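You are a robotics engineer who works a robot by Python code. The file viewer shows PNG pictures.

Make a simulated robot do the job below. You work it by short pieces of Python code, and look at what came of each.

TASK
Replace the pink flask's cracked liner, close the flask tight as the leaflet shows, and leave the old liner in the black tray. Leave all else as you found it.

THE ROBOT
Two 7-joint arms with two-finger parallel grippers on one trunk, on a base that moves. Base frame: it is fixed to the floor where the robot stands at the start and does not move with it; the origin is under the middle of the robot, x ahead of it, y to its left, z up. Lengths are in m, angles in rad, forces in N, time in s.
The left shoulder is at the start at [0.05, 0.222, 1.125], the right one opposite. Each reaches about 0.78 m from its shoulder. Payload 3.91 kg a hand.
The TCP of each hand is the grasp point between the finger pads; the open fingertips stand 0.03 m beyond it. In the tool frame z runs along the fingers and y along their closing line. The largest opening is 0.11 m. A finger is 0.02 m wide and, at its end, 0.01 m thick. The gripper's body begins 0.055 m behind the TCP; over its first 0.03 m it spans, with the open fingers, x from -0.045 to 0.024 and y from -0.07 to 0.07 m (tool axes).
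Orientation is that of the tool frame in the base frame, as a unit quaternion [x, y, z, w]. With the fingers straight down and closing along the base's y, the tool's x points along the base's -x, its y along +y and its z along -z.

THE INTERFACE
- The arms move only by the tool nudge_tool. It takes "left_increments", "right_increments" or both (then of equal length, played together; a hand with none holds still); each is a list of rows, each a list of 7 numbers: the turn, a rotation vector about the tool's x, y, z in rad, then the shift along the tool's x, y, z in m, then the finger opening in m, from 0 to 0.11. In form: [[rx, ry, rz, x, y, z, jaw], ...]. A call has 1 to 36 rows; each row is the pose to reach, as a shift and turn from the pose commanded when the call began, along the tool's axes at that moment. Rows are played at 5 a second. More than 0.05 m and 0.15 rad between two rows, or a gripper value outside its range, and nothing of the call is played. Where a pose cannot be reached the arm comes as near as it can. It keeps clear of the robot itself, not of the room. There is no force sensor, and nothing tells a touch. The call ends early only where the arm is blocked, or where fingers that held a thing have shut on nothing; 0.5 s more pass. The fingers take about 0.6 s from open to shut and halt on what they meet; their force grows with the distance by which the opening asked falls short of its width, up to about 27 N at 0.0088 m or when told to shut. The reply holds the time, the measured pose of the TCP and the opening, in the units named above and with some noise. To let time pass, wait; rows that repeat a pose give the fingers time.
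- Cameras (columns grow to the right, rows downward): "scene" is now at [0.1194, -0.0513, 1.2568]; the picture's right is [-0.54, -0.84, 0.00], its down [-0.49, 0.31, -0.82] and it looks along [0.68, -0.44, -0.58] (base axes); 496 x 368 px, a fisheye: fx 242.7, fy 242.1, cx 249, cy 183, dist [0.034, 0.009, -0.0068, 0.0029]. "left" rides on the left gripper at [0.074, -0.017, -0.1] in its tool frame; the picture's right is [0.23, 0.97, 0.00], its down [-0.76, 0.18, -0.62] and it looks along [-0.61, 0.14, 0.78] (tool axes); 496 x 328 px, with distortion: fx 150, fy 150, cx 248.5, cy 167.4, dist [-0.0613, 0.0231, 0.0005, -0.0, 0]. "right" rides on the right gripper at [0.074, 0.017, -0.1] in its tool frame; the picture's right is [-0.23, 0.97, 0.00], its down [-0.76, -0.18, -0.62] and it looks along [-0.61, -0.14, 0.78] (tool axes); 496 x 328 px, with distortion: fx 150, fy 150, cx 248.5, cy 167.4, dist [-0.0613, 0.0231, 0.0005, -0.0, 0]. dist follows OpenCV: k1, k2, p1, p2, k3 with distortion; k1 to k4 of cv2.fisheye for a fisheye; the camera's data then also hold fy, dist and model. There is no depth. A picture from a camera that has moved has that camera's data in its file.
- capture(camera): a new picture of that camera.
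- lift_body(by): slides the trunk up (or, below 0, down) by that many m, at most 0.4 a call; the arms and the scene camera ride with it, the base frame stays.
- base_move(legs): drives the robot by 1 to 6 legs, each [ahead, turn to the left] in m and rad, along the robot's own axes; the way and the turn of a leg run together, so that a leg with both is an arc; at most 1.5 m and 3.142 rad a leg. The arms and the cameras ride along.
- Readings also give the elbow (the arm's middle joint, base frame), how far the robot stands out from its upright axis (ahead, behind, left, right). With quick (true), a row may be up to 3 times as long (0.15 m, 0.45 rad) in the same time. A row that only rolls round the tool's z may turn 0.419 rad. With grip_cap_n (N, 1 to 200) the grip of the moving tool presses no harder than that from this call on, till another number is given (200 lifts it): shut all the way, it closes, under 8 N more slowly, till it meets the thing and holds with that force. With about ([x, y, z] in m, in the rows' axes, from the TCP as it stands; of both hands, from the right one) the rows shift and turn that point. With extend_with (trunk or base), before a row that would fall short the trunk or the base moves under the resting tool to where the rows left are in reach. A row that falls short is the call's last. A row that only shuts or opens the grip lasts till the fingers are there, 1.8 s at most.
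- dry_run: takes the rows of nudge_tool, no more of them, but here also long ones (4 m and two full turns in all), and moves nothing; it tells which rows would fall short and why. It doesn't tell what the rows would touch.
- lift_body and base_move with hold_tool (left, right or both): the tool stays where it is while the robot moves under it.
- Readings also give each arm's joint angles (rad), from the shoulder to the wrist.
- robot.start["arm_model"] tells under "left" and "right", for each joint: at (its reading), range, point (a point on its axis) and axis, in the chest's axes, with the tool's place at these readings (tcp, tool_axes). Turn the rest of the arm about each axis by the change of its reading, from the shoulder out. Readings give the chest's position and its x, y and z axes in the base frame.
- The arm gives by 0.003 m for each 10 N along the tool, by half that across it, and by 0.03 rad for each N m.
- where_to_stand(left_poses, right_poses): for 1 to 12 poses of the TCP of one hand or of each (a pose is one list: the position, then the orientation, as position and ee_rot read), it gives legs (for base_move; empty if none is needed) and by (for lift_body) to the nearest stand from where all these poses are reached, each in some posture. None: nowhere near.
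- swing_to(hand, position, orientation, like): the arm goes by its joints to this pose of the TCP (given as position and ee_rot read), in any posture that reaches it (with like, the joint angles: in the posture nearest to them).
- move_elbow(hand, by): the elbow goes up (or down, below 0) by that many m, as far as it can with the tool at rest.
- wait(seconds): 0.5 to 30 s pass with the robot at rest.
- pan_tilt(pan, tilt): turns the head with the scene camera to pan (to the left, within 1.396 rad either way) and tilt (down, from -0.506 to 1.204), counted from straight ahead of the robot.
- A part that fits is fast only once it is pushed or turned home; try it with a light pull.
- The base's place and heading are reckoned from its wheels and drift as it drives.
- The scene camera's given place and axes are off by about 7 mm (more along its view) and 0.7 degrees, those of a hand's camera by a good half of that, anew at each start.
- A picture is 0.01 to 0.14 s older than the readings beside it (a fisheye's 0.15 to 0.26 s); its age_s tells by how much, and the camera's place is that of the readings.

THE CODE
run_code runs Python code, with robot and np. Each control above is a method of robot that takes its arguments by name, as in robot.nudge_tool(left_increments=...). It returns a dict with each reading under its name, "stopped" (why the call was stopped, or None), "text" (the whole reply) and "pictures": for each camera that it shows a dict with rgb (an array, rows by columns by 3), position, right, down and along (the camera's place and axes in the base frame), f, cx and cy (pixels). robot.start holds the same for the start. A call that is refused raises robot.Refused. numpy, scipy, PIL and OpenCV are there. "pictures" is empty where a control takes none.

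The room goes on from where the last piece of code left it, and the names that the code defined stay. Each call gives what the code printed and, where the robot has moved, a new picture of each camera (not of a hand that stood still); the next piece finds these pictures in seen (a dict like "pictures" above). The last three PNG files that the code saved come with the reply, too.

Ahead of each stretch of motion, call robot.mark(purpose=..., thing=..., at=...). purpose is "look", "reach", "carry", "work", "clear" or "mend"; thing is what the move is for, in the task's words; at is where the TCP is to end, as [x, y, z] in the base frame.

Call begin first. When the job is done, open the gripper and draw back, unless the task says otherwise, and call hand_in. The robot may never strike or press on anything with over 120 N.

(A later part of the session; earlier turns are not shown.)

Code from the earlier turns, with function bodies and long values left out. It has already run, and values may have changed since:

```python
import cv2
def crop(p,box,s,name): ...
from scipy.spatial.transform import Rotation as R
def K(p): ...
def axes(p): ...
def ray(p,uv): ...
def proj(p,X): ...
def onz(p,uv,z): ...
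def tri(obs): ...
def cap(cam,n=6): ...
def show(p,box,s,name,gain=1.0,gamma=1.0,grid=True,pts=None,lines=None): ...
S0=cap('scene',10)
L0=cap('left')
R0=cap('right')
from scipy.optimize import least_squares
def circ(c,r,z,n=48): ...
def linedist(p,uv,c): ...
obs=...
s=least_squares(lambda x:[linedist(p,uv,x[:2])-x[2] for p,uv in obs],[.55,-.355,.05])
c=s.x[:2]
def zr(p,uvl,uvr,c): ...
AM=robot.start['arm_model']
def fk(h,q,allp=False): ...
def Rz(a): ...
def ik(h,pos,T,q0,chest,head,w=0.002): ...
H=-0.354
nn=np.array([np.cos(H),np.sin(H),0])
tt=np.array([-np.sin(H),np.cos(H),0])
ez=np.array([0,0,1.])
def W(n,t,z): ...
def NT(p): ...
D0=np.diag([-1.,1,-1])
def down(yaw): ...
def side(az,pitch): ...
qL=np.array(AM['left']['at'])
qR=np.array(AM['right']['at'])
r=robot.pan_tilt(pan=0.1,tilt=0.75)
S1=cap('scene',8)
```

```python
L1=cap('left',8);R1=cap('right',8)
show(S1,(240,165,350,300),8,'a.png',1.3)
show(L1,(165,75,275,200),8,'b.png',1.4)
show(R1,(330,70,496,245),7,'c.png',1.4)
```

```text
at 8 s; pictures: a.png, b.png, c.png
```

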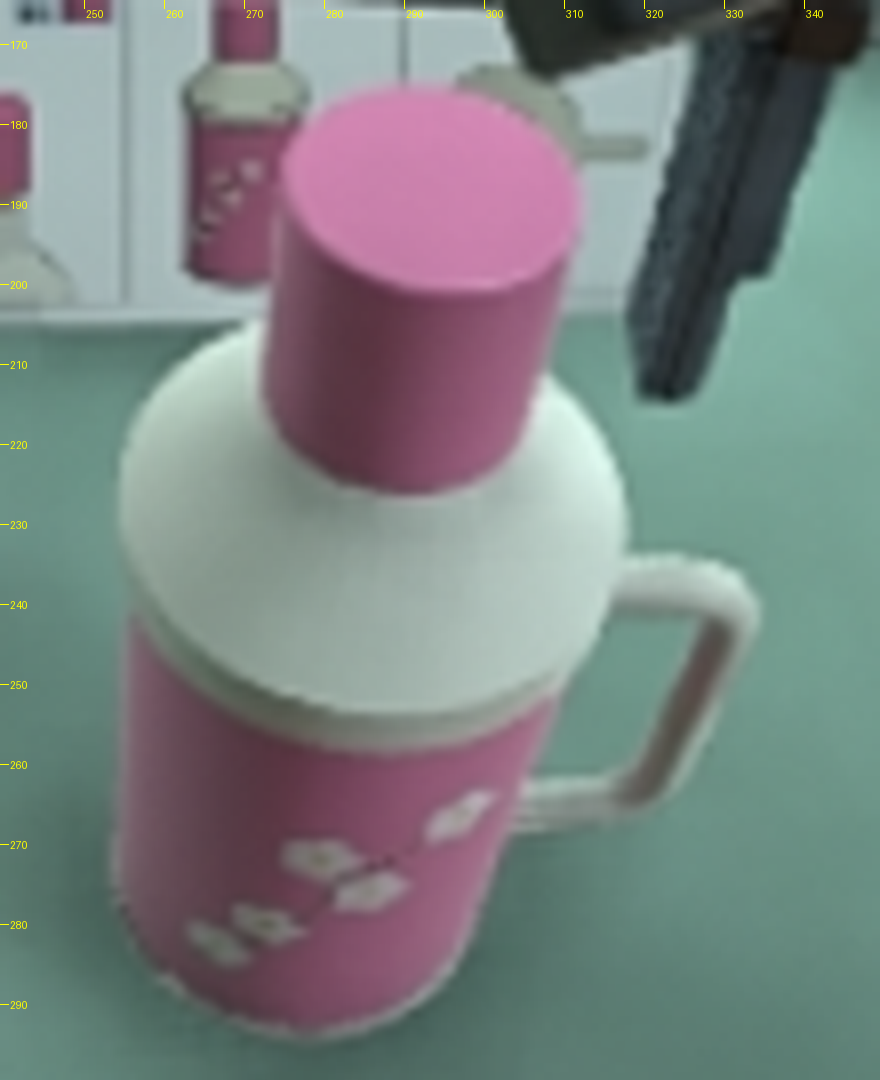

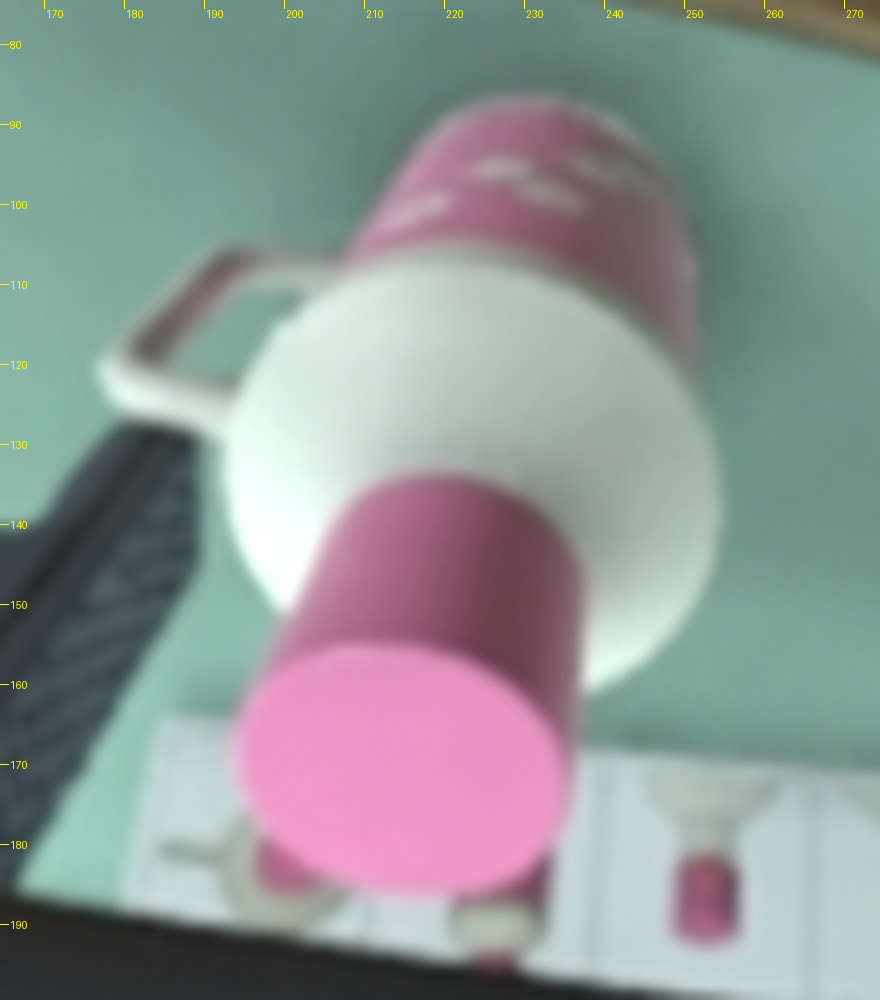

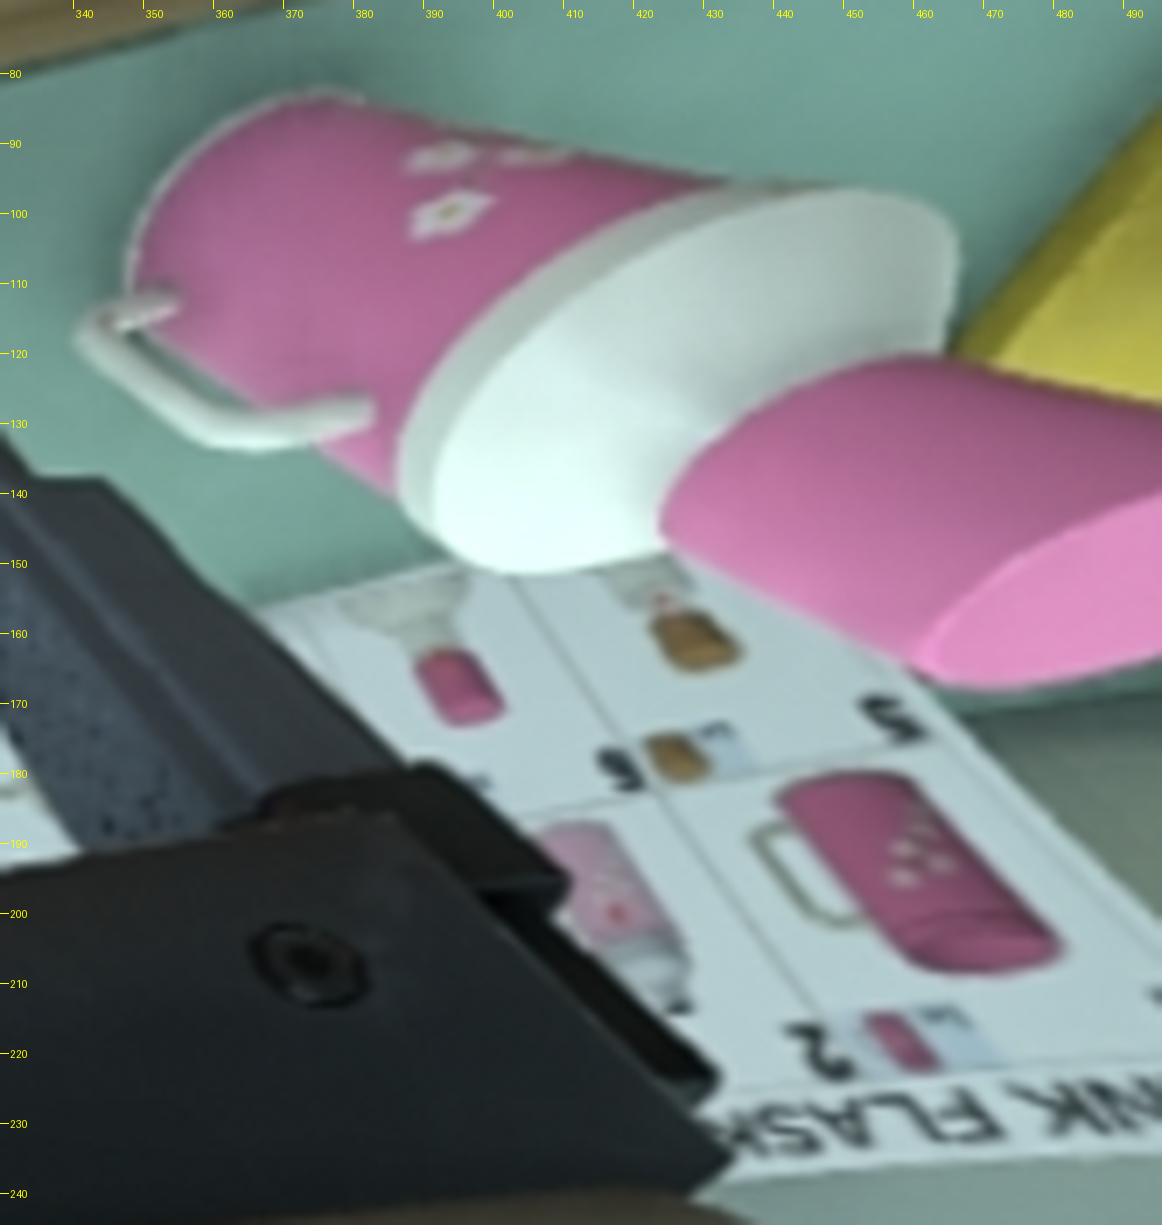

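```python
show(S1,(80,160,170,265),10,'a.png',1.4)
show(L1,(315,120,410,220),10,'b.png',1.4)
show(R1,(180,100,290,210),8,'c.png',1.8)
```

```text
at 8 s; pictures: a.png, b.png, c.png
```

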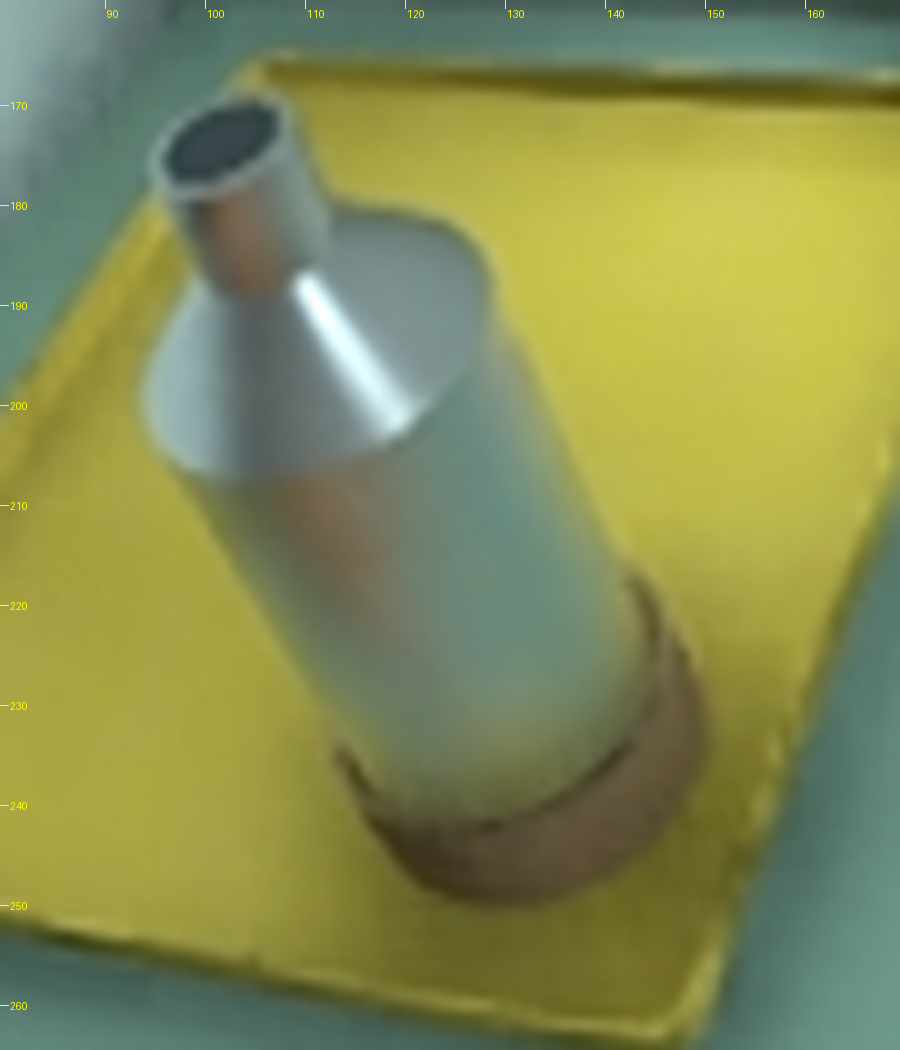

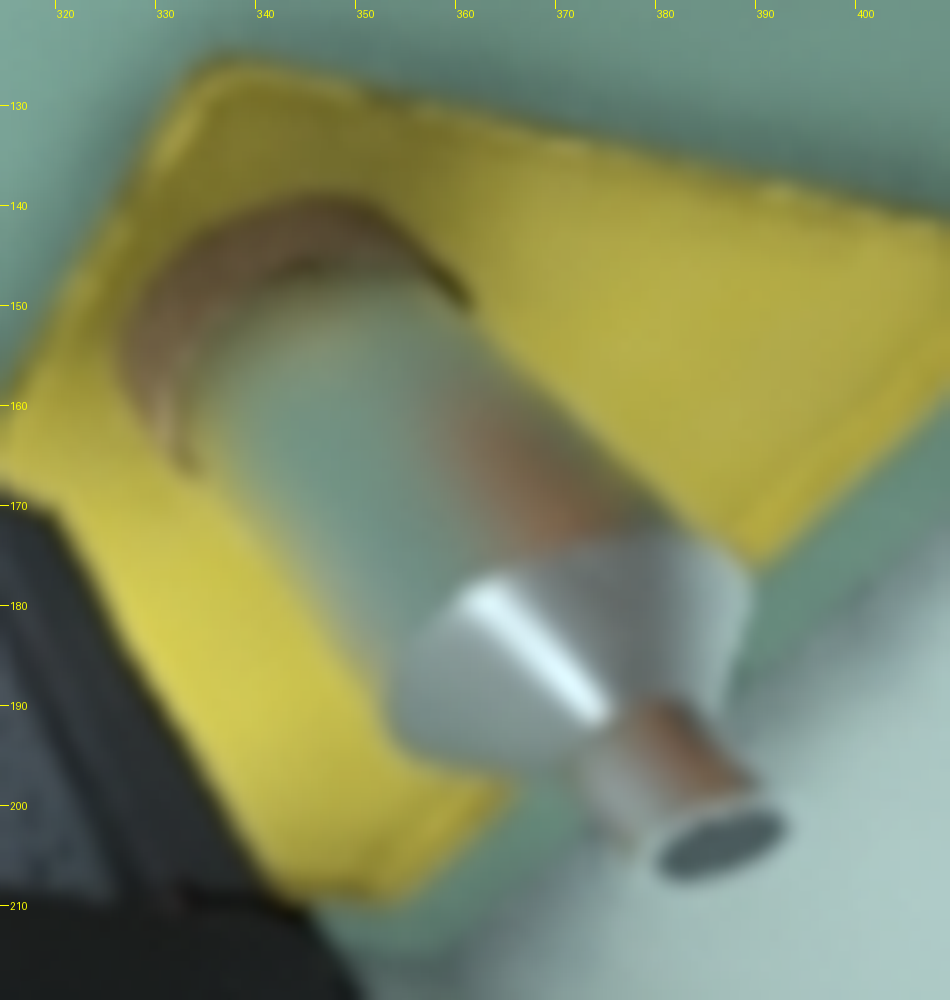

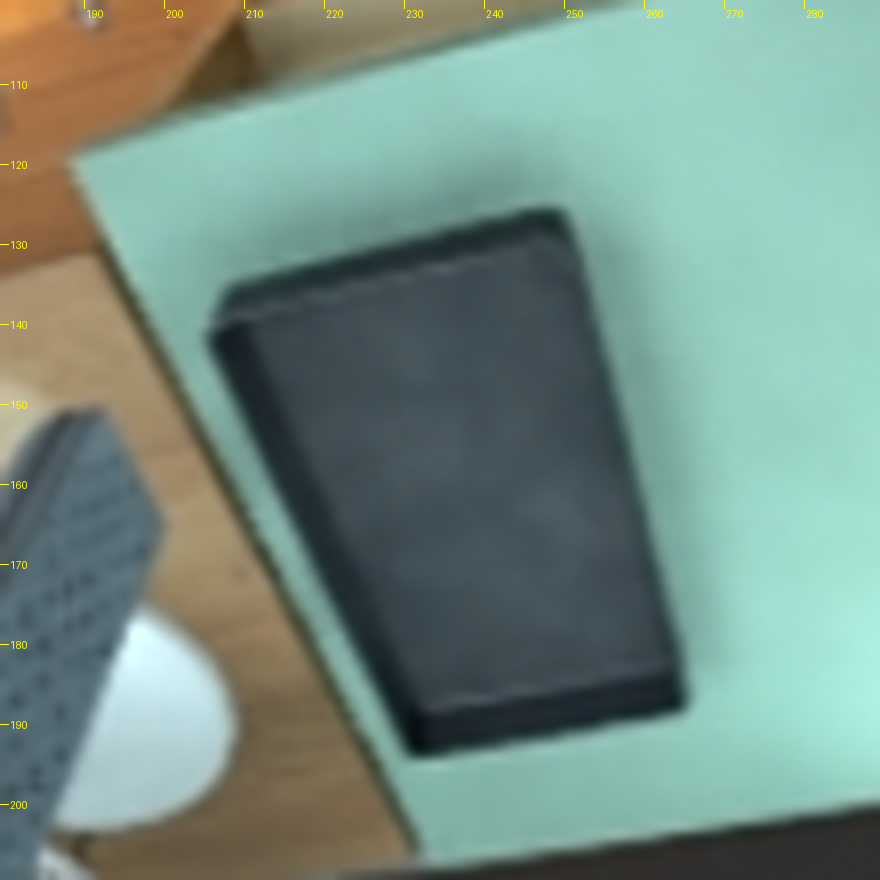

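```python
from scipy.ndimage import map_coordinates,gaussian_filter1d
for p,cn in [(S0,'scene'),(S1,'scene'),(L0,'left'),(L1,'left'),(R0,'right'),(R1,'right')]: p['cam']=cn
_cap=cap
def cap(cam,n=6):
    p=_cap(cam,n);p['cam']=cam;return p
CAL={k:np.zeros(6) for k in ('scene','left','right')}
def C(p,cal=None):
    x=(cal or CAL)[p['cam']];A=axes(p);u,_,vt=np.linalg.svd(A);A=u@vt
    q=dict(p);q['position']=p['position']+A@x[:3];B=A@cv2.Rodrigues(np.array(x[3:]))[0]
    q['right'],q['down'],q['along']=B.T;return q
def edges(p,c,r,z,arcs=((0,360),),step=8,w=2.0,minstr=6):
    """sub-pixel edge points near a level circle; arcs in degrees, 0 = side facing the camera"""
    q=C(p);a0=np.arctan2(*(q['position'][:2]-c[:2])[::-1]);out=[]
    for lo,hi in arcs:
        for a in np.radians(np.arange(lo,hi,step))+a0:
            f=lambda a:proj(q,[c[0]+r*np.cos(a),c[1]+r*np.sin(a),z])
            uv=f(a);t=f(a+.01)-uv;t/=np.linalg.norm(t);n=np.array([t[1],-t[0]])
            if not(2<uv[0]<p['rgb'].shape[1]-3 and 2<uv[1]<p['rgb'].shape[0]-3):continue
            s=np.arange(-w-.5,w+.51,.1);xy=uv+s[:,None]*n
            v=np.stack([map_coordinates(p['rgb'][...,k],xy[:,::-1].T,order=1) for k in range(3)],1)
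            g=np.linalg.norm(gaussian_filter1d(v,4,axis=0,order=1,mode='nearest'),axis=1)*10
            i=np.argmax(g)
            if 4<i<len(s)-5 and g[i]>minstr: out.append(xy[i])
    return np.array(out)
def cres(q,uv,c,r,z):
    X=onz(q,uv,z);d=X[:,:2]-c;d/=np.linalg.norm(d,axis=1,keepdims=True)
    Y=np.c_[c+r*d,np.full(len(d),z)];a=proj(q,Y);b=proj(q,Y+1e-4*np.c_[-d[:,1],d[:,0],0*d[:,0]])-a
    b/=np.linalg.norm(b,axis=1,keepdims=True);e=uv-a
    return e[:,0]*b[:,1]-e[:,1]*b[:,0]
PT={'f5':[(S1,(297,266.3)),(L1,(216.7,100.7)),(R1,(393.7,99.8)),(S0,(272.7,176.3)),(R0,(272.7,197.7)),(L0,(29,159.7))],
'f3':[(S1,(285.8,275.8)),(L1,(227.2,95.5)),(R1,(392.7,91.7)),(S0,(265.8,188.6)),(L0,(61,153.7)),(R0,(277.5,187.8))],
'f4':[(S1,(279.5,271.8)),(L1,(233.2,99)),(S0,(260.7,183.2)),(L0,(61,161.7)),(R0,(283.7,193))],
'f2':[(S1,(272.6,280)),(S0,(256.4,197.3)),(L0,(86,152.7)),(R0,(284.3,182.7))],
'mouth':[(S1,(101.7,173.6)),(L1,(386.6,204.1))],
'rc':[(S1,(468.3,292.2)),(R1,(188,119.5)),(R0,(89.5,139.5)),(S0,(415,196))],
'lc':[(S1,(30.5,261)),(L1,(460.5,127.5)),(S0,(17.5,253.5)),(R0,(486.5,178))],
'cup6':[(S1,(238.2,182.8)),(L1,(252.8,186.7)),(R1,(395,167.5)),(S0,(206.7,151.7))],
'cork5':[(S1,(203.8,181.6)),(R1,(428.6,161)),(S0,(178.2,155))]}
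for k,o in PT.items():
    o1=[x for x in o if any(x[0] is y for y in (S1,L1,R1))]
    if len(o1)>1: X,e=tri(o1);print(k,X,NT(X),e)
X,e=tri([(S1,(293.4,188)),(L1,(214.6,171))]);print(X,e)
c=X[:2];zt=X[2]
CI={'cuptop':dict(r=.0295,z=zt,o=[(p,edges(p,c,.0295,zt,w=3)) for p in (S1,L1,R1)]),
'sh':dict(r=.059,z=zt-.098,o=[(p,edges(p,c,.059,zt-.098,arcs=((-130,-100),(-45,45),(100,130)),w=3)) for p in (S1,L1,R1)])}
for p,b,s_,nm in [(S1,(240,165,350,300),6,'a.png'),(L1,(165,75,275,200),6,'b.png'),(R1,(330,70,496,180),6,'c.png')]:
    show(p,b,s_,nm,1.3,pts=np.vstack([e for k in CI for q,e in CI[k]['o'] if q is p and len(e)]))
```

```text
f5 [ 0.4992 -0.3698  0.9351] [ 0.5964 -0.1738  0.9351] [array([ 1. , -2.5]), array([ 1.7, -2. ]), array([-0.8, -0.1])]
f3 [ 0.4992 -0.3516  0.9045] [ 0.5901 -0.1567  0.9045] [array([ 1.3, -2.3]), array([ 2. , -1.9]), array([-0.9,  0.1])]
f4 [ 0.5186 -0.3477  0.8759] [ 0.607  -0.1463  0.8759] [array([0.9, 0.2]), array([0.8, 0.4])]
mouth [0.7931 0.0108 1.0077] [0.7401 0.285  1.0077] [array([-0. ,  0.2]), array([0. , 0.2])]
rc [ 0.2787 -0.8647  0.7901] [ 0.5612 -0.7145  0.7901] [array([-0.3, -1.1]), array([-0.5, -0.9])]
lc [0.7569 0.4167 0.7485] [0.5655 0.6533 0.7485] [array([0.4, 1. ]), array([0.6, 0.9])]
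cup6 [ 0.8188 -0.3369  0.8697] [ 0.8848 -0.0322  0.8697] [array([ 1.6, -0.8]), array([1.4, 0.3]), array([-0.5, -0.8])]
cork5 [ 0.8525 -0.2366  0.87  ] [0.8817 0.0736 0.87  ] [array([ 0. , -0.8]), array([-0.2, -0.7])]
[ 0.583  -0.3786  1.0539] [array([0.6, 0.3]), array([0.6, 0.4])]
at 8 s; pictures: a.png, b.png, c.png
```

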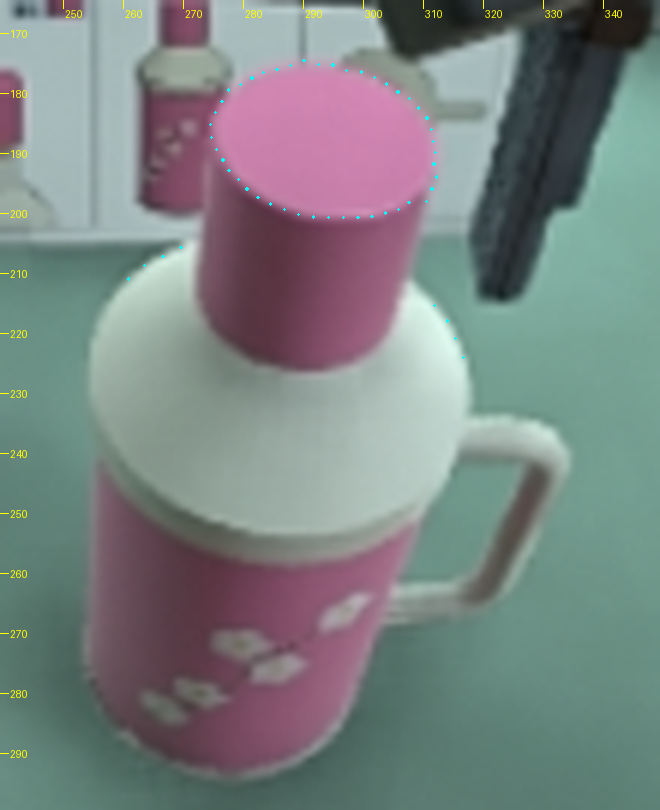

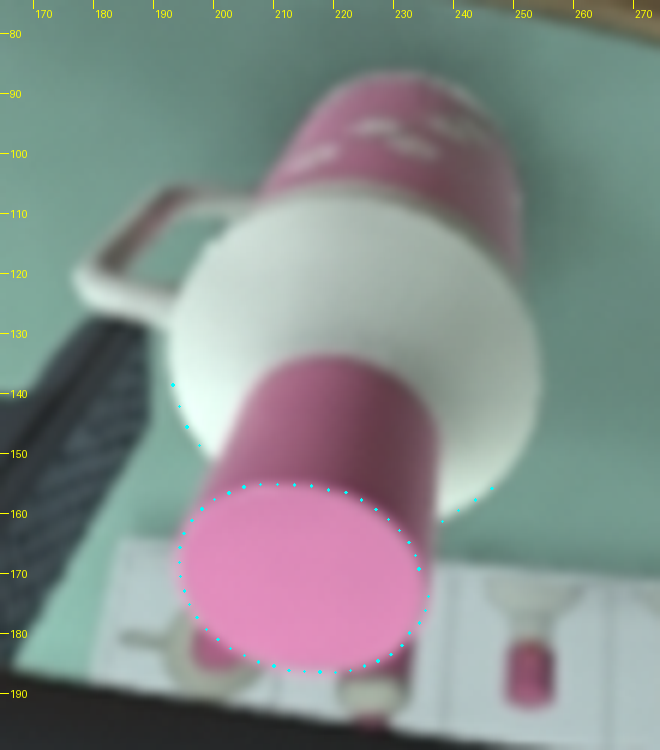

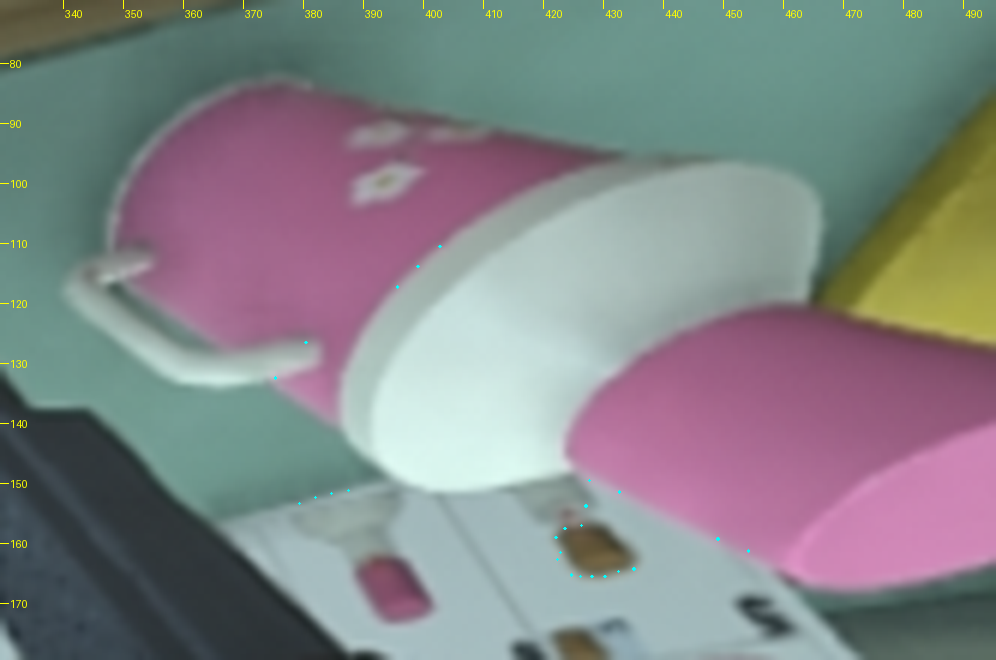

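```python
def fitc(p,uv,z):
    q=C(p);X=onz(q,np.array(uv,float),z)[:,:2]
    a=np.linalg.lstsq(np.c_[2*X,np.ones(len(X))],(X**2).sum(1),rcond=None)[0];c=a[:2];r=np.sqrt(a[2]+c@c)
    s=least_squares(lambda x:cres(q,np.array(uv,float),x[:2],x[2],z),[*c,r],loss='soft_l1',f_scale=.3,x_scale=.001)
    return s.x[:2],s.x[2]
def trace(p,uv,z,arcs=((0,360),),w=1.5,step=8):
    c,r=fitc(p,uv,z);e=edges(p,c,r,z,arcs,w=w,step=step)
    c,r=fitc(p,np.vstack([e,uv]),z);e=e[abs(cres(C(p),e,c,r,z))<.6];return e
A_sh=((-120,-95),(-45,45),(95,120))
CI={'cuptop':dict(r=.0295,z=1.085,o=[(S1,trace(S1,[(274.7,186),(292,175.2),(312,190),(296,201)],1.085)),(L1,trace(L1,[(194,168),(211,155),(235.3,172),(217,186.5)],1.085)),(R1,trace(R1,[(461.5,163),(472,167.7),(495,163.5),(495,140),(476,148.3)],1.085,arcs=((-110,45),))),(S0,trace(S0,[(246.2,108.5),(271.6,108.5),(259,103.7),(259,112)],1.085,w=1))]),
'sh':dict(r=.059,z=.987,o=[(S1,trace(S1,[(254.3,226),(262,210.3),(317.7,229),(288,253.6),(266,248)],.987,A_sh)),(L1,trace(L1,[(192.4,133),(198,148),(254.7,138),(246,156),(222,107)],.987,A_sh)),(R1,trace(R1,[(391.5,140),(405,151.5),(411,113.3),(448,96.7),(466.3,107)],.987,A_sh)),(S0,trace(S0,[(233.7,147),(281.6,147.5),(258,157.4),(243,155),(273,155)],.987,((-60,60),)))]),
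'cupbot':dict(r=.0295,z=1.027,o=[(S1,trace(S1,[(272.3,213),(279,222.5),(290,226),(301,223.3),(306.3,215)],1.027,((-75,75),))),(L1,trace(L1,[(206.5,139),(212,134.7),(220,133.5),(231,137.5),(237.4,146)],1.027,((-70,70),))),(R1,trace(R1,[(423.6,144),(429,134),(440,125),(451,121),(461,120)],1.027,((-70,70),))),(S0,trace(S0,[(246,132),(250,135),(258,136.3),(266,135.2),(270,132.5)],1.027,((-70,70),)))]),
'base':dict(r=.056,z=.795,o=[(S1,trace(S1,[(253.2,273),(260,288),(278,294.3),(292,289.7),(298,283)],.795,((-60,60),),w=.8)),(R1,trace(R1,[(347,108),(352,95.5),(364,85),(377,82)],.795,((-60,60),),w=.8))])}
for p,b,s_,nm in [(S1,(240,165,350,300),6,'a.png'),(L1,(165,75,275,200),6,'b.png'),(R1,(330,70,496,180),6,'c.png')]:
    show(p,b,s_,nm,1.3,pts=np.vstack([e for k in CI for q,e in CI[k]['o'] if q is p and len(e)]))
for p in (S0,L0,R0): p['old']=True
SIG={'scene':np.r_[.004,.004,.008,[.008]*3],'left':np.r_[.0025,.0025,.004,[.005]*3],'right':np.r_[.0025,.0025,.004,[.005]*3]}
def CC(p,cal,od):
    q=C(p,cal)
    if p.get('old'):
        M=Rz(od[2]);q['position']=M@q['position']+[od[0],od[1],0]
        for k in('right','down','along'):q[k]=M@q[k]
    return q
def BA(PT,CI,cents):
    pk=list(PT);ck=list(CI);gk=list(cents)
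    x0=np.r_[np.concatenate([CAL[k] for k in SIG]),np.zeros(3),np.concatenate([cents[g] for g in gk]),np.concatenate([tri(PT[k])[0] for k in pk]),np.concatenate([[CI[k]['r'],CI[k]['z']] for k in ck])]
    i1=21+2*len(gk);i2=i1+3*len(pk)
    def f(x,v=False):
        cal={k:x[6*i:6*i+6] for i,k in enumerate(SIG)};od=x[18:21];cache={}
        def Q(p):
            if id(p) not in cache: cache[id(p)]=CC(p,cal,od)
            return cache[id(p)]
        res=[cal[k]/SIG[k] for k in SIG]+[od/[.01,.01,.02]]
        for i,k in enumerate(pk):
            X=x[i1+3*i:i1+3*i+3];e=[(proj(Q(p),X)-uv)/.5 for p,uv in PT[k]];res+=e
            if v:print(k,NT(X),np.abs(e).max()*.5)
        for i,k in enumerate(ck):
            r,z=x[i2+2*i:i2+2*i+2];j=21+2*gk.index(CI[k].get('g','F'));c=x[j:j+2]
            e=[cres(Q(p),uv,c,r,z) for p,uv in CI[k]['o'] if len(uv)];res+=[a/.7 for a in e]
            if v:print(k,round(r,4),round(z,4),[round(np.sqrt((a**2).mean()),2) for a in e])
        return np.concatenate(res)
    s=least_squares(f,x0,loss='soft_l1',f_scale=2,x_scale=.001);f(s.x,True)
    sd=np.sqrt(np.diag(np.linalg.pinv(s.jac.T@s.jac)))
    for i,k in enumerate(SIG):CAL[k]=s.x[6*i:6*i+6];print(k,CAL[k],sd[6*i:6*i+6])
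    print('odo',s.x[18:21])
    out={g:s.x[21+2*i:23+2*i] for i,g in enumerate(gk)};print(out,sd[21:i1]);return out
G=BA(PT,CI,{'F':np.array([.555,-.36])})
```

```text
f5 [ 0.6014 -0.1751  0.9277] 0.8285726266130382
f3 [ 0.5953 -0.1577  0.8973] 0.3387603999556461
f4 [ 0.5951 -0.1436  0.915 ] 0.5088257589439138
f2 [ 0.5959 -0.1339  0.8734] 0.2273994956025831
mouth [0.7167 0.2532 1.0337] 0.1769343238461829
rc [ 0.5656 -0.7136  0.7975] 0.27906909883756725
lc [0.5568 0.5888 0.7967] 0.46330105880142014
cup6 [ 0.8986 -0.0291  0.8605] 0.17119438971164413
cork5 [0.8907 0.0722 0.8644] 0.25784422740977675
cuptop 0.0289 1.0893 [np.float64(0.26), np.float64(0.29), np.float64(0.18), np.float64(0.22)]
sh 0.0585 0.991 [np.float64(0.18), np.float64(0.17), np.float64(0.18), np.float64(0.2)]
cupbot 0.0288 1.029 [np.float64(0.21), np.float64(0.16), np.float64(0.18), np.float64(0.14)]
base 0.0558 0.7968 [np.float64(0.42), np.float64(0.08)]
scene [ 0.0008 -0.002   0.0037  0.0052  0.0028 -0.0066] [0.0018 0.0019 0.0023 0.0023 0.0031 0.0026]
left [ 0.0025 -0.0004 -0.0064 -0.0064  0.0028  0.0002] [0.0015 0.0016 0.0026 0.0031 0.0026 0.0027]
right [-0.0031  0.0001  0.0054 -0.002  -0.0021 -0.0006] [0.0022 0.0017 0.0026 0.0026 0.0028 0.0027]
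odo [-0.0027  0.0018 -0.0011]
{'F': array([ 0.558 , -0.3638])} [0.002  0.0016]
at 8 s; pictures: a.png, b.png, c.png
```

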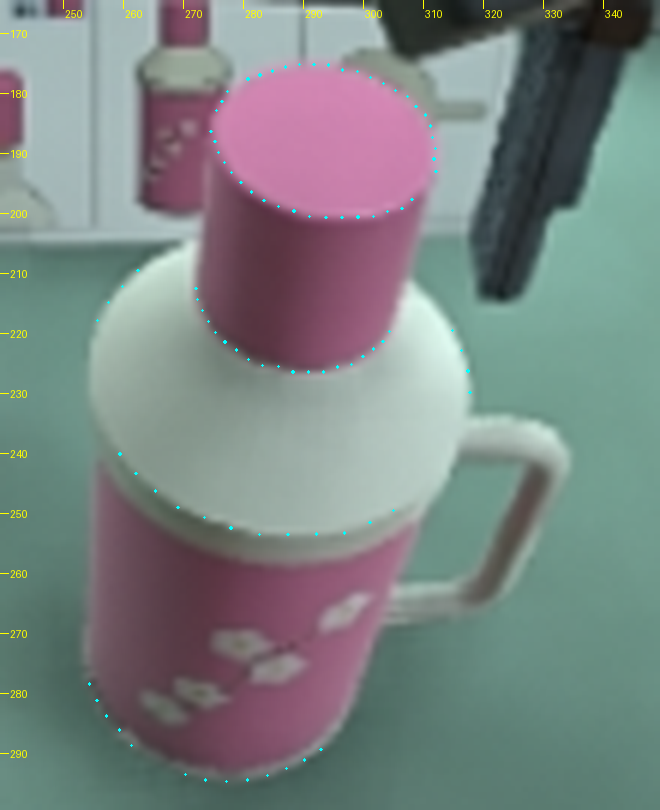

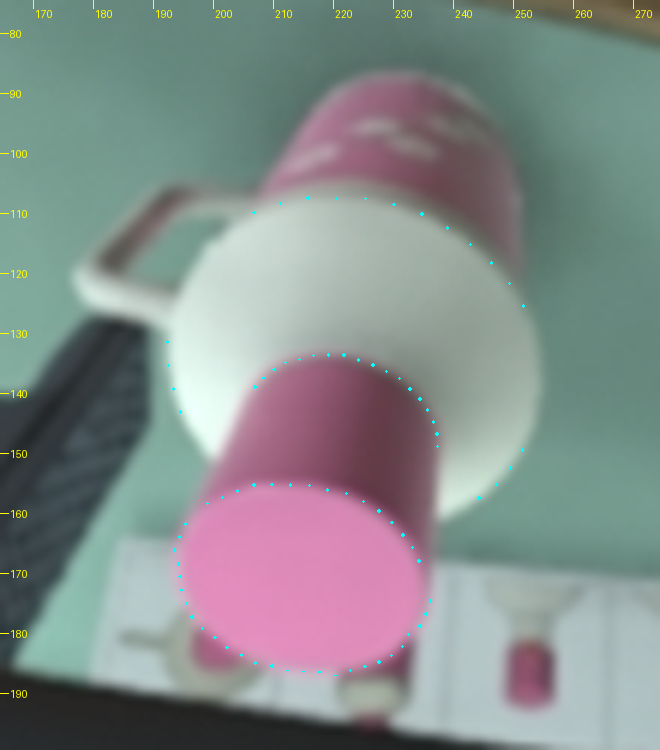

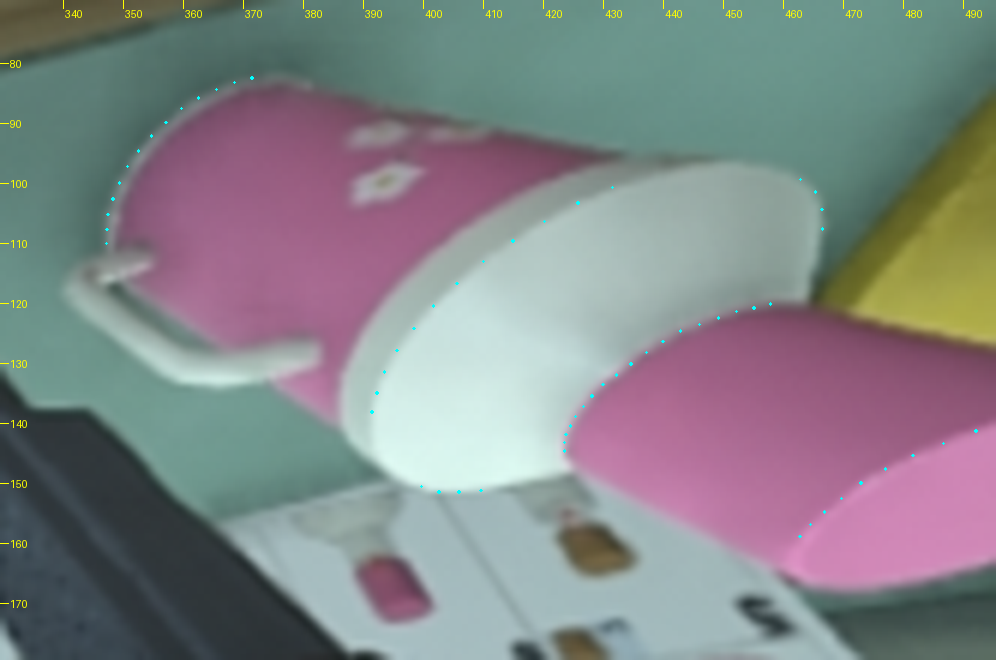

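```python
F=G['F'].copy();ZT=0.797
s1,l1,r1=C(S1),C(L1),C(R1)
def onplane(q,uv,c,az):
    n=np.array([-np.sin(az),np.cos(az),0]);d=ray(q,uv);X=q['position']+d*((np.r_[c,0]-q['position'])@n/(d@n))
    return np.array([(X[:2]-c)@[np.cos(az),np.sin(az)],X[2]])
for o in [[(s1,(330,239.5)),(l1,(180,122)),(r1,(361,130.5))],[(s1,(319,264)),(l1,(194,107.3)),(r1,(343,116.5))]]:
    X,e=tri(o);d=X[:2]-F;print(X,e,np.linalg.norm(d),np.arctan2(d[1],d[0]))
az=-1.80
s0=CC(S0,CAL,[-.0027,.0018,-.0011])
for q,uvs in [(s1,[(318,237),(326,237.5),(331,241),(326,252),(320,263),(308,265)]),(l1,[(191,126),(180,122),(187,113),(194,107.3)]),(s0,[(282,155.7),(290,155),(292.5,159),(291.5,170),(289.5,185),(279,190)]),(r1,[(381,128),(366,131),(351,124),(353,113)])]:
    print([onplane(q,uv,F,az).round(4).tolist() for uv in uvs])
for o in [[(s1,(459.5,265.5)),(r1,(205.3,141))],[(s1,(412.5,272.5)),(r1,(251,129)),(l1,(91,72))],[(s1,(388.5,194.5)),(r1,(265.7,188)),(l1,(118,163))],[(s1,(426.5,196.5)),(r1,(230.5,194.5))]]:
    X,e=tri(o);print('tray',NT(X),e)
N=W(0.7167,0.2532,0)[:2]
for nm,a,b in [('mouth out',(95,177.5),(108.5,170)),('mouth in',(96.2,176.3),(107.4,171)),('neck bot',(99.5,186),(112.5,180)),('sh',(94,201),(128.5,186)),('body',(110,227),(139,208)),('ring top',(113,236),(145.5,219)),('ring bot',(119,245),(150,230))]:
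    print(nm,zr(s1,a,b,N).round(4).tolist())
```

```text
[ 0.5291 -0.456   0.9456] [array([0.6, 0.4]), array([0.6, 0.1]), array([0.1, 0.4])] 0.09662530733098629 -1.874516183990461
[ 0.5278 -0.4537  0.8508] [array([ 0.2, -0.6]), array([ 0.2, -0. ]), array([-0.1, -0.4])] 0.09482141719077866 -1.8951738334351211
[[0.0701, 0.949], [0.0883, 0.9449], [0.1035, 0.93], [0.1039, 0.8858], [0.1022, 0.8351], [0.0732, 0.8303]]
[[0.0755, 0.9458], [0.1049, 0.929], [0.108, 0.8711], [0.1038, 0.8238]]
[[0.0698, 0.9513], [0.0941, 0.9494], [0.1034, 0.9354], [0.1043, 0.8997], [0.1038, 0.848], [0.0705, 0.838]]
[[0.0525, 0.9483], [0.0826, 0.9422], [0.0919, 0.8908], [0.0583, 0.836]]
tray [ 0.6351 -0.6725  0.8396] [array([-0. , -0.1]), array([-0. , -0.1])]
tray [ 0.6385 -0.5166  0.8105] [array([-0.4,  0.9]), array([ 0.1, -1.9]), array([-1.1,  3.3])]
tray [ 0.9114 -0.5188  0.8341] [array([0.5, 0.6]), array([ 0.1, -0.1]), array([0.4, 0.6])]
tray [ 0.9145 -0.6792  0.8339] [array([ 0., -0.]), array([-0., -0.])]
mouth out [[0.0177, 1.0325], [0.0174, 1.0341]]
mouth in [[0.014, 1.0337], [0.0141, 1.0329]]
neck bot [[0.0172, 1.0064], [0.0163, 1.0047]]
sh [[0.0455, 0.9787], [0.0456, 0.9704]]
body [[0.045, 0.8805], [0.0475, 0.8899]]
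ring top [[0.0515, 0.8473], [0.051, 0.8422]]
ring bot [[0.0516, 0.8042], [0.0492, 0.7923]]
at 8 s; pictures: none, as the robot has not moved
```

```python
from scipy.spatial.transform import Slerp
CMD={}
def sync(r,hs=('left','right')):
    for h in hs: CMD[h]=[np.array(r[h+'_position'],float),R.from_quat(r[h+'_ee_rot']).as_matrix(),CMD[h][2] if h in CMD else 0.11]
sync(r);LAST=r
def dense(h,wps,v,wmax,blend):
    p0,T0,j0=CMD[h];Ps=[p0];Ts=[T0];Js=[j0];u=[0.]
    for w in wps:
        p=np.array(w[0],float) if w[0] is not None else Ps[-1];T=w[1] if len(w)>1 and w[1] is not None else Ts[-1];j=w[2] if len(w)>2 and w[2] is not None else Js[-1]
        vv=w[3] if len(w)>3 else v
        u.append(u[-1]+max(np.linalg.norm(p-Ps[-1])/vv,R.from_matrix(Ts[-1].T@T).magnitude()/wmax,abs(j-Js[-1])/.04,.02));Ps.append(p);Ts.append(T);Js.append(j)
    return np.array(u),np.array(Ps),Slerp(u,R.from_matrix(Ts)),np.array(Js)
def plan(left=None,right=None,v=0.04,wmax=0.135,blend=2.0):
    D={h:dense(h,w,v,wmax,blend) for h,w in (('left',left),('right',right)) if w}
    n=int(np.ceil(max(d[0][-1] for d in D.values())+blend));out={};ends={};paths={}
    for h,(u,Ps,sl,Js) in D.items():
        p0,T0,_=CMD[h];rows=[];paths[h]=[]
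        for i in range(1,n+1):
            s=np.clip((i-np.linspace(0,blend,21))/(n-blend),0,1)*u[-1]
            p=np.array([np.interp(s,u,Ps[:,k]).mean() for k in range(3)]);T=sl(s).mean().as_matrix();j=float(np.clip(np.interp(s,u,Js).mean(),0,.11))
            rows.append([*R.from_matrix(T0.T@T).as_rotvec().tolist(),*(T0.T@(p-p0)).tolist(),j]);paths[h].append((p,T))
        out[h+'_increments']=rows;ends[h]=[p,T,j]
    return out,ends,paths
def rep(r):
    print('t',r['clock'],'stopped',r['stopped'],'chest',np.round(r['chest position'],4))
    for h in('left','right'):
        p=np.array(r[h+'_position']);T=R.from_quat(r[h+'_ee_rot']).as_matrix()
        print(' ',h,p,'NT',NT(p),'err mm',(NT(p-CMD[h][0])*1e3).round(1),'rot',NT(R.from_matrix(T@CMD[h][1].T).as_rotvec()).round(3),'w',r[h+'_width'],'q',np.round(r[h+'_joint angles'],2))
def send(out,ends,**kw):
    global LAST
    r=robot.nudge_tool(**out,**kw);LAST=r
    for h in ends: CMD[h]=ends[h]
    rep(r)
    if r['stopped'] or 'short' in r['text']:
        print(r['text']);raise RuntimeError('move ended early')
    return r
def move(left=None,right=None,v=0.04,wmax=0.135,blend=2.0,dry=False,**kw):
    out,ends,paths=plan(left,right,v,wmax,blend)
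    if dry:
        print(len(list(out.values())[0]),'rows',robot.dry_run(**out)['text']);return paths
    return send(out,ends,**kw)
def grip(left=None,right=None,**kw):
    d={h:j for h,j in(('left',left),('right',right)) if j is not None}
    return send({h+'_increments':[[0,0,0,0,0,0,j]] for h,j in d.items()},{h:[CMD[h][0],CMD[h][1],j] for h,j in d.items()},**kw)
def P3(c,z): return np.array([c[0],c[1],z])
AZ=-1.88
def HP(rad,z): return P3(F+rad*np.array([np.cos(AZ),np.sin(AZ)]),z)
TH=side(AZ+np.pi-H,-0.05)
pa=move(left=[(P3(F,1.135),down(0),0.09)],right=[(HP(0.20,1.02),None,None),(HP(0.155,0.945),TH,0.05)][1:],dry=True)
q=np.array(LAST['right_joint angles']);ch=np.array(LAST['chest position']);HD=-0.375
for p,T in pa['right'][::2]+pa['right'][-1:]:
    q,e=ik('right',p,T,q,ch,HD);pts=fk('right',q,True)[2]@Rz(HD).T+ch
    print(NT(p).round(3),'elbow',NT(pts[3]).round(2),'wrist',NT(pts[5]).round(2),'cam',NT(p+T@[.074,.017,-.1]).round(2),q.round(2),round(e,4))
```

```text
18 rows right hand would fall short: row 14, 15, 16, 17, 18 (row 14: joint 1, 2 at its end (1 is at the shoulder); short by 0.019 m and 0.122 rad; another posture of the arm reaches the last pose; with extend_with the robot looks for a place from which the rows are in reach)
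[ 0.512 -0.486  1.179] elbow [ 0.29 -0.63  1.25] wrist [ 0.52 -0.49  1.37] cam [ 0.44 -0.47  1.28] [ 0.68  1.63 -0.15  2.15 -1.19  1.99 -2.48] 0.0001
[ 0.528 -0.466  1.154] elbow [ 0.32 -0.62  1.23] wrist [ 0.56 -0.5   1.34] cam [ 0.47 -0.45  1.27] [ 1.16  1.5  -0.73  2.07 -1.15  1.99 -2.31] 0.0003
[ 0.546 -0.443  1.124] elbow [ 0.34 -0.62  1.21] wrist [ 0.6  -0.51  1.3 ] cam [ 0.51 -0.44  1.24] [ 1.09  1.41 -0.8   1.96 -1.07  1.91 -2.19] 0.0
[ 0.565 -0.419  1.094] elbow [ 0.36 -0.62  1.19] wrist [ 0.63 -0.52  1.25] cam [ 0.55 -0.43  1.22] [ 1.01  1.34 -0.86  1.84 -0.98  1.81 -2.1 ] 0.0
[ 0.583 -0.396  1.064] elbow [ 0.38 -0.61  1.17] wrist [ 0.65 -0.52  1.19] cam [ 0.58 -0.43  1.19] [ 0.92  1.26 -0.9   1.72 -0.88  1.71 -2.05] 0.0
[ 0.601 -0.373  1.034] elbow [ 0.39 -0.6   1.15] wrist [ 0.67 -0.53  1.13] cam [ 0.61 -0.42  1.15] [ 0.83  1.18 -0.93  1.6  -0.77  1.62 -2.02] 0.0
[ 0.62  -0.349  1.005] elbow [ 0.4  -0.58  1.12] wrist [ 0.67 -0.52  1.06] cam [ 0.64 -0.42  1.11] [ 0.73  1.08 -0.95  1.48 -0.65  1.53 -2.  ] 0.0
[ 0.638 -0.326  0.975] elbow [ 0.4  -0.57  1.09] wrist [ 0.67 -0.51  1.  ] cam [ 0.66 -0.41  1.06] [ 0.64  0.97 -0.95  1.36 -0.52  1.46 -1.98] 0.0
[ 0.654 -0.306  0.949] elbow [ 0.41 -0.55  1.06] wrist [ 0.67 -0.5   0.94] cam [ 0.68 -0.41  1.02] [ 0.56  0.86 -0.94  1.25 -0.41  1.4  -1.98] 0.0
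[ 0.656 -0.303  0.945] elbow [ 0.41 -0.54  1.05] wrist [ 0.66 -0.49  0.94] cam [ 0.68 -0.41  1.01] [ 0.55  0.85 -0.94  1.23 -0.4   1.39 -1.97] 0.0
at 8 s; pictures: scene
```

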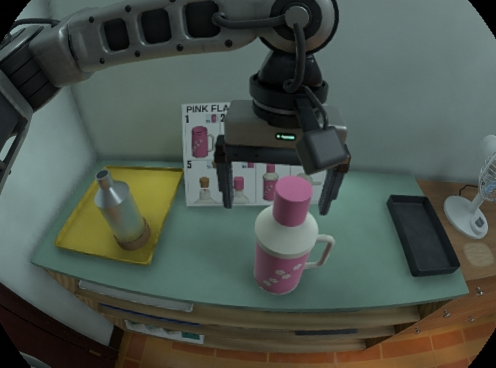

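```python
def FK(h,q):
    ch=np.array(LAST['chest position']);A=np.array(LAST['chest axes']).T
    p,T=fk(h,q);return A@p+ch,R.from_matrix(A@T).as_matrix()
q0=np.array(LAST['right_joint angles'])
qg,e=ik('right',HP(0.155,0.945),TH,np.array([0.7,.9,-1.15,1.23,-.4,1.39,-1.97]),ch,HD);print(qg,e)
wp=[(*FK('right',q0+(qg-q0)*s),0.11-0.06*s) for s in (.2,.4,.6,.8)]+[(HP(0.155,0.945),TH,0.05)]
print([NT(w[0]).round(3) for w in wp])
pa=move(left=[(P3(F,1.135),down(0),0.09)],right=wp,dry=True)
pa=move(right=wp+[(HP(0.095,0.945),TH,0.05)],dry=True)
```

```text
[ 0.6371  0.8799 -1.0918  1.2314 -0.2951  1.3717 -2.0373] 2.76622169459527e-06
[array([ 0.539, -0.45 ,  1.143]), array([ 0.57 , -0.41 ,  1.106]), array([ 0.602, -0.373,  1.065]), array([ 0.633, -0.337,  1.013]), array([ 0.656, -0.303,  0.945])]
19 rows every row is in reach
20 rows every row is in reach
at 8 s; pictures: scene
```

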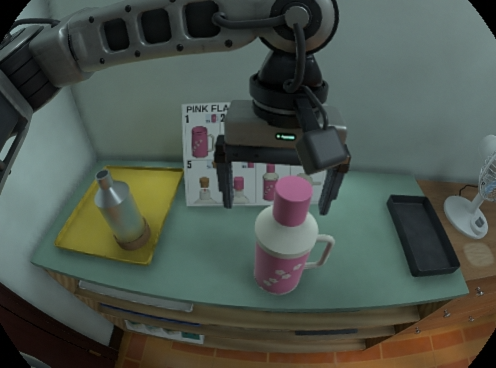

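```python
robot.mark(purpose='reach',thing="pink flask's handle and cup",at=HP(0.095,0.945).tolist())
r=move(left=[(P3(F,1.135),down(0),0.09)],right=wp)
S2,L2,R2=cap('scene'),cap('left'),cap('right')
def model(): return np.vstack([circ(F,CI[k]['r'],CI[k]['z'],36) for k in ('cuptop','cupbot','sh','base')]+[[HP(.10,z) for z in np.linspace(.85,.94,8)]])
show(S2,(170,90,420,310),5,'a.png',1.3,pts=proj(C(S2),model()))
show(L2,(150,60,350,230),6,'b.png',1.3,pts=proj(C(L2),model()))
show(R2,(130,0,370,240),5,'c.png',1.3,pts=proj(C(R2),model()))
```

```text
t 12.7 stopped None chest [ 0.1939 -0.1829  1.2254]
  left [ 0.5589 -0.3627  1.1351] NT [ 0.65   -0.1465  1.1351] err mm [0.4 1.3 0.1] rot [ 0.001  0.004 -0.002] w 0.0897 q [ 1.82  0.14 -1.55  1.53 -1.32  1.64 -1.72]
  right [ 0.5111 -0.5101  0.9434] NT [ 0.6562 -0.3013  0.9434] err mm [-0.2  1.3 -1.6] rot [ 0.006 -0.     0.003] w 0.0505 q [ 0.42  0.76 -0.66  1.23 -0.59  1.46 -1.86]
at 13 s; pictures: scene, right, left, a.png, b.png, c.png
```

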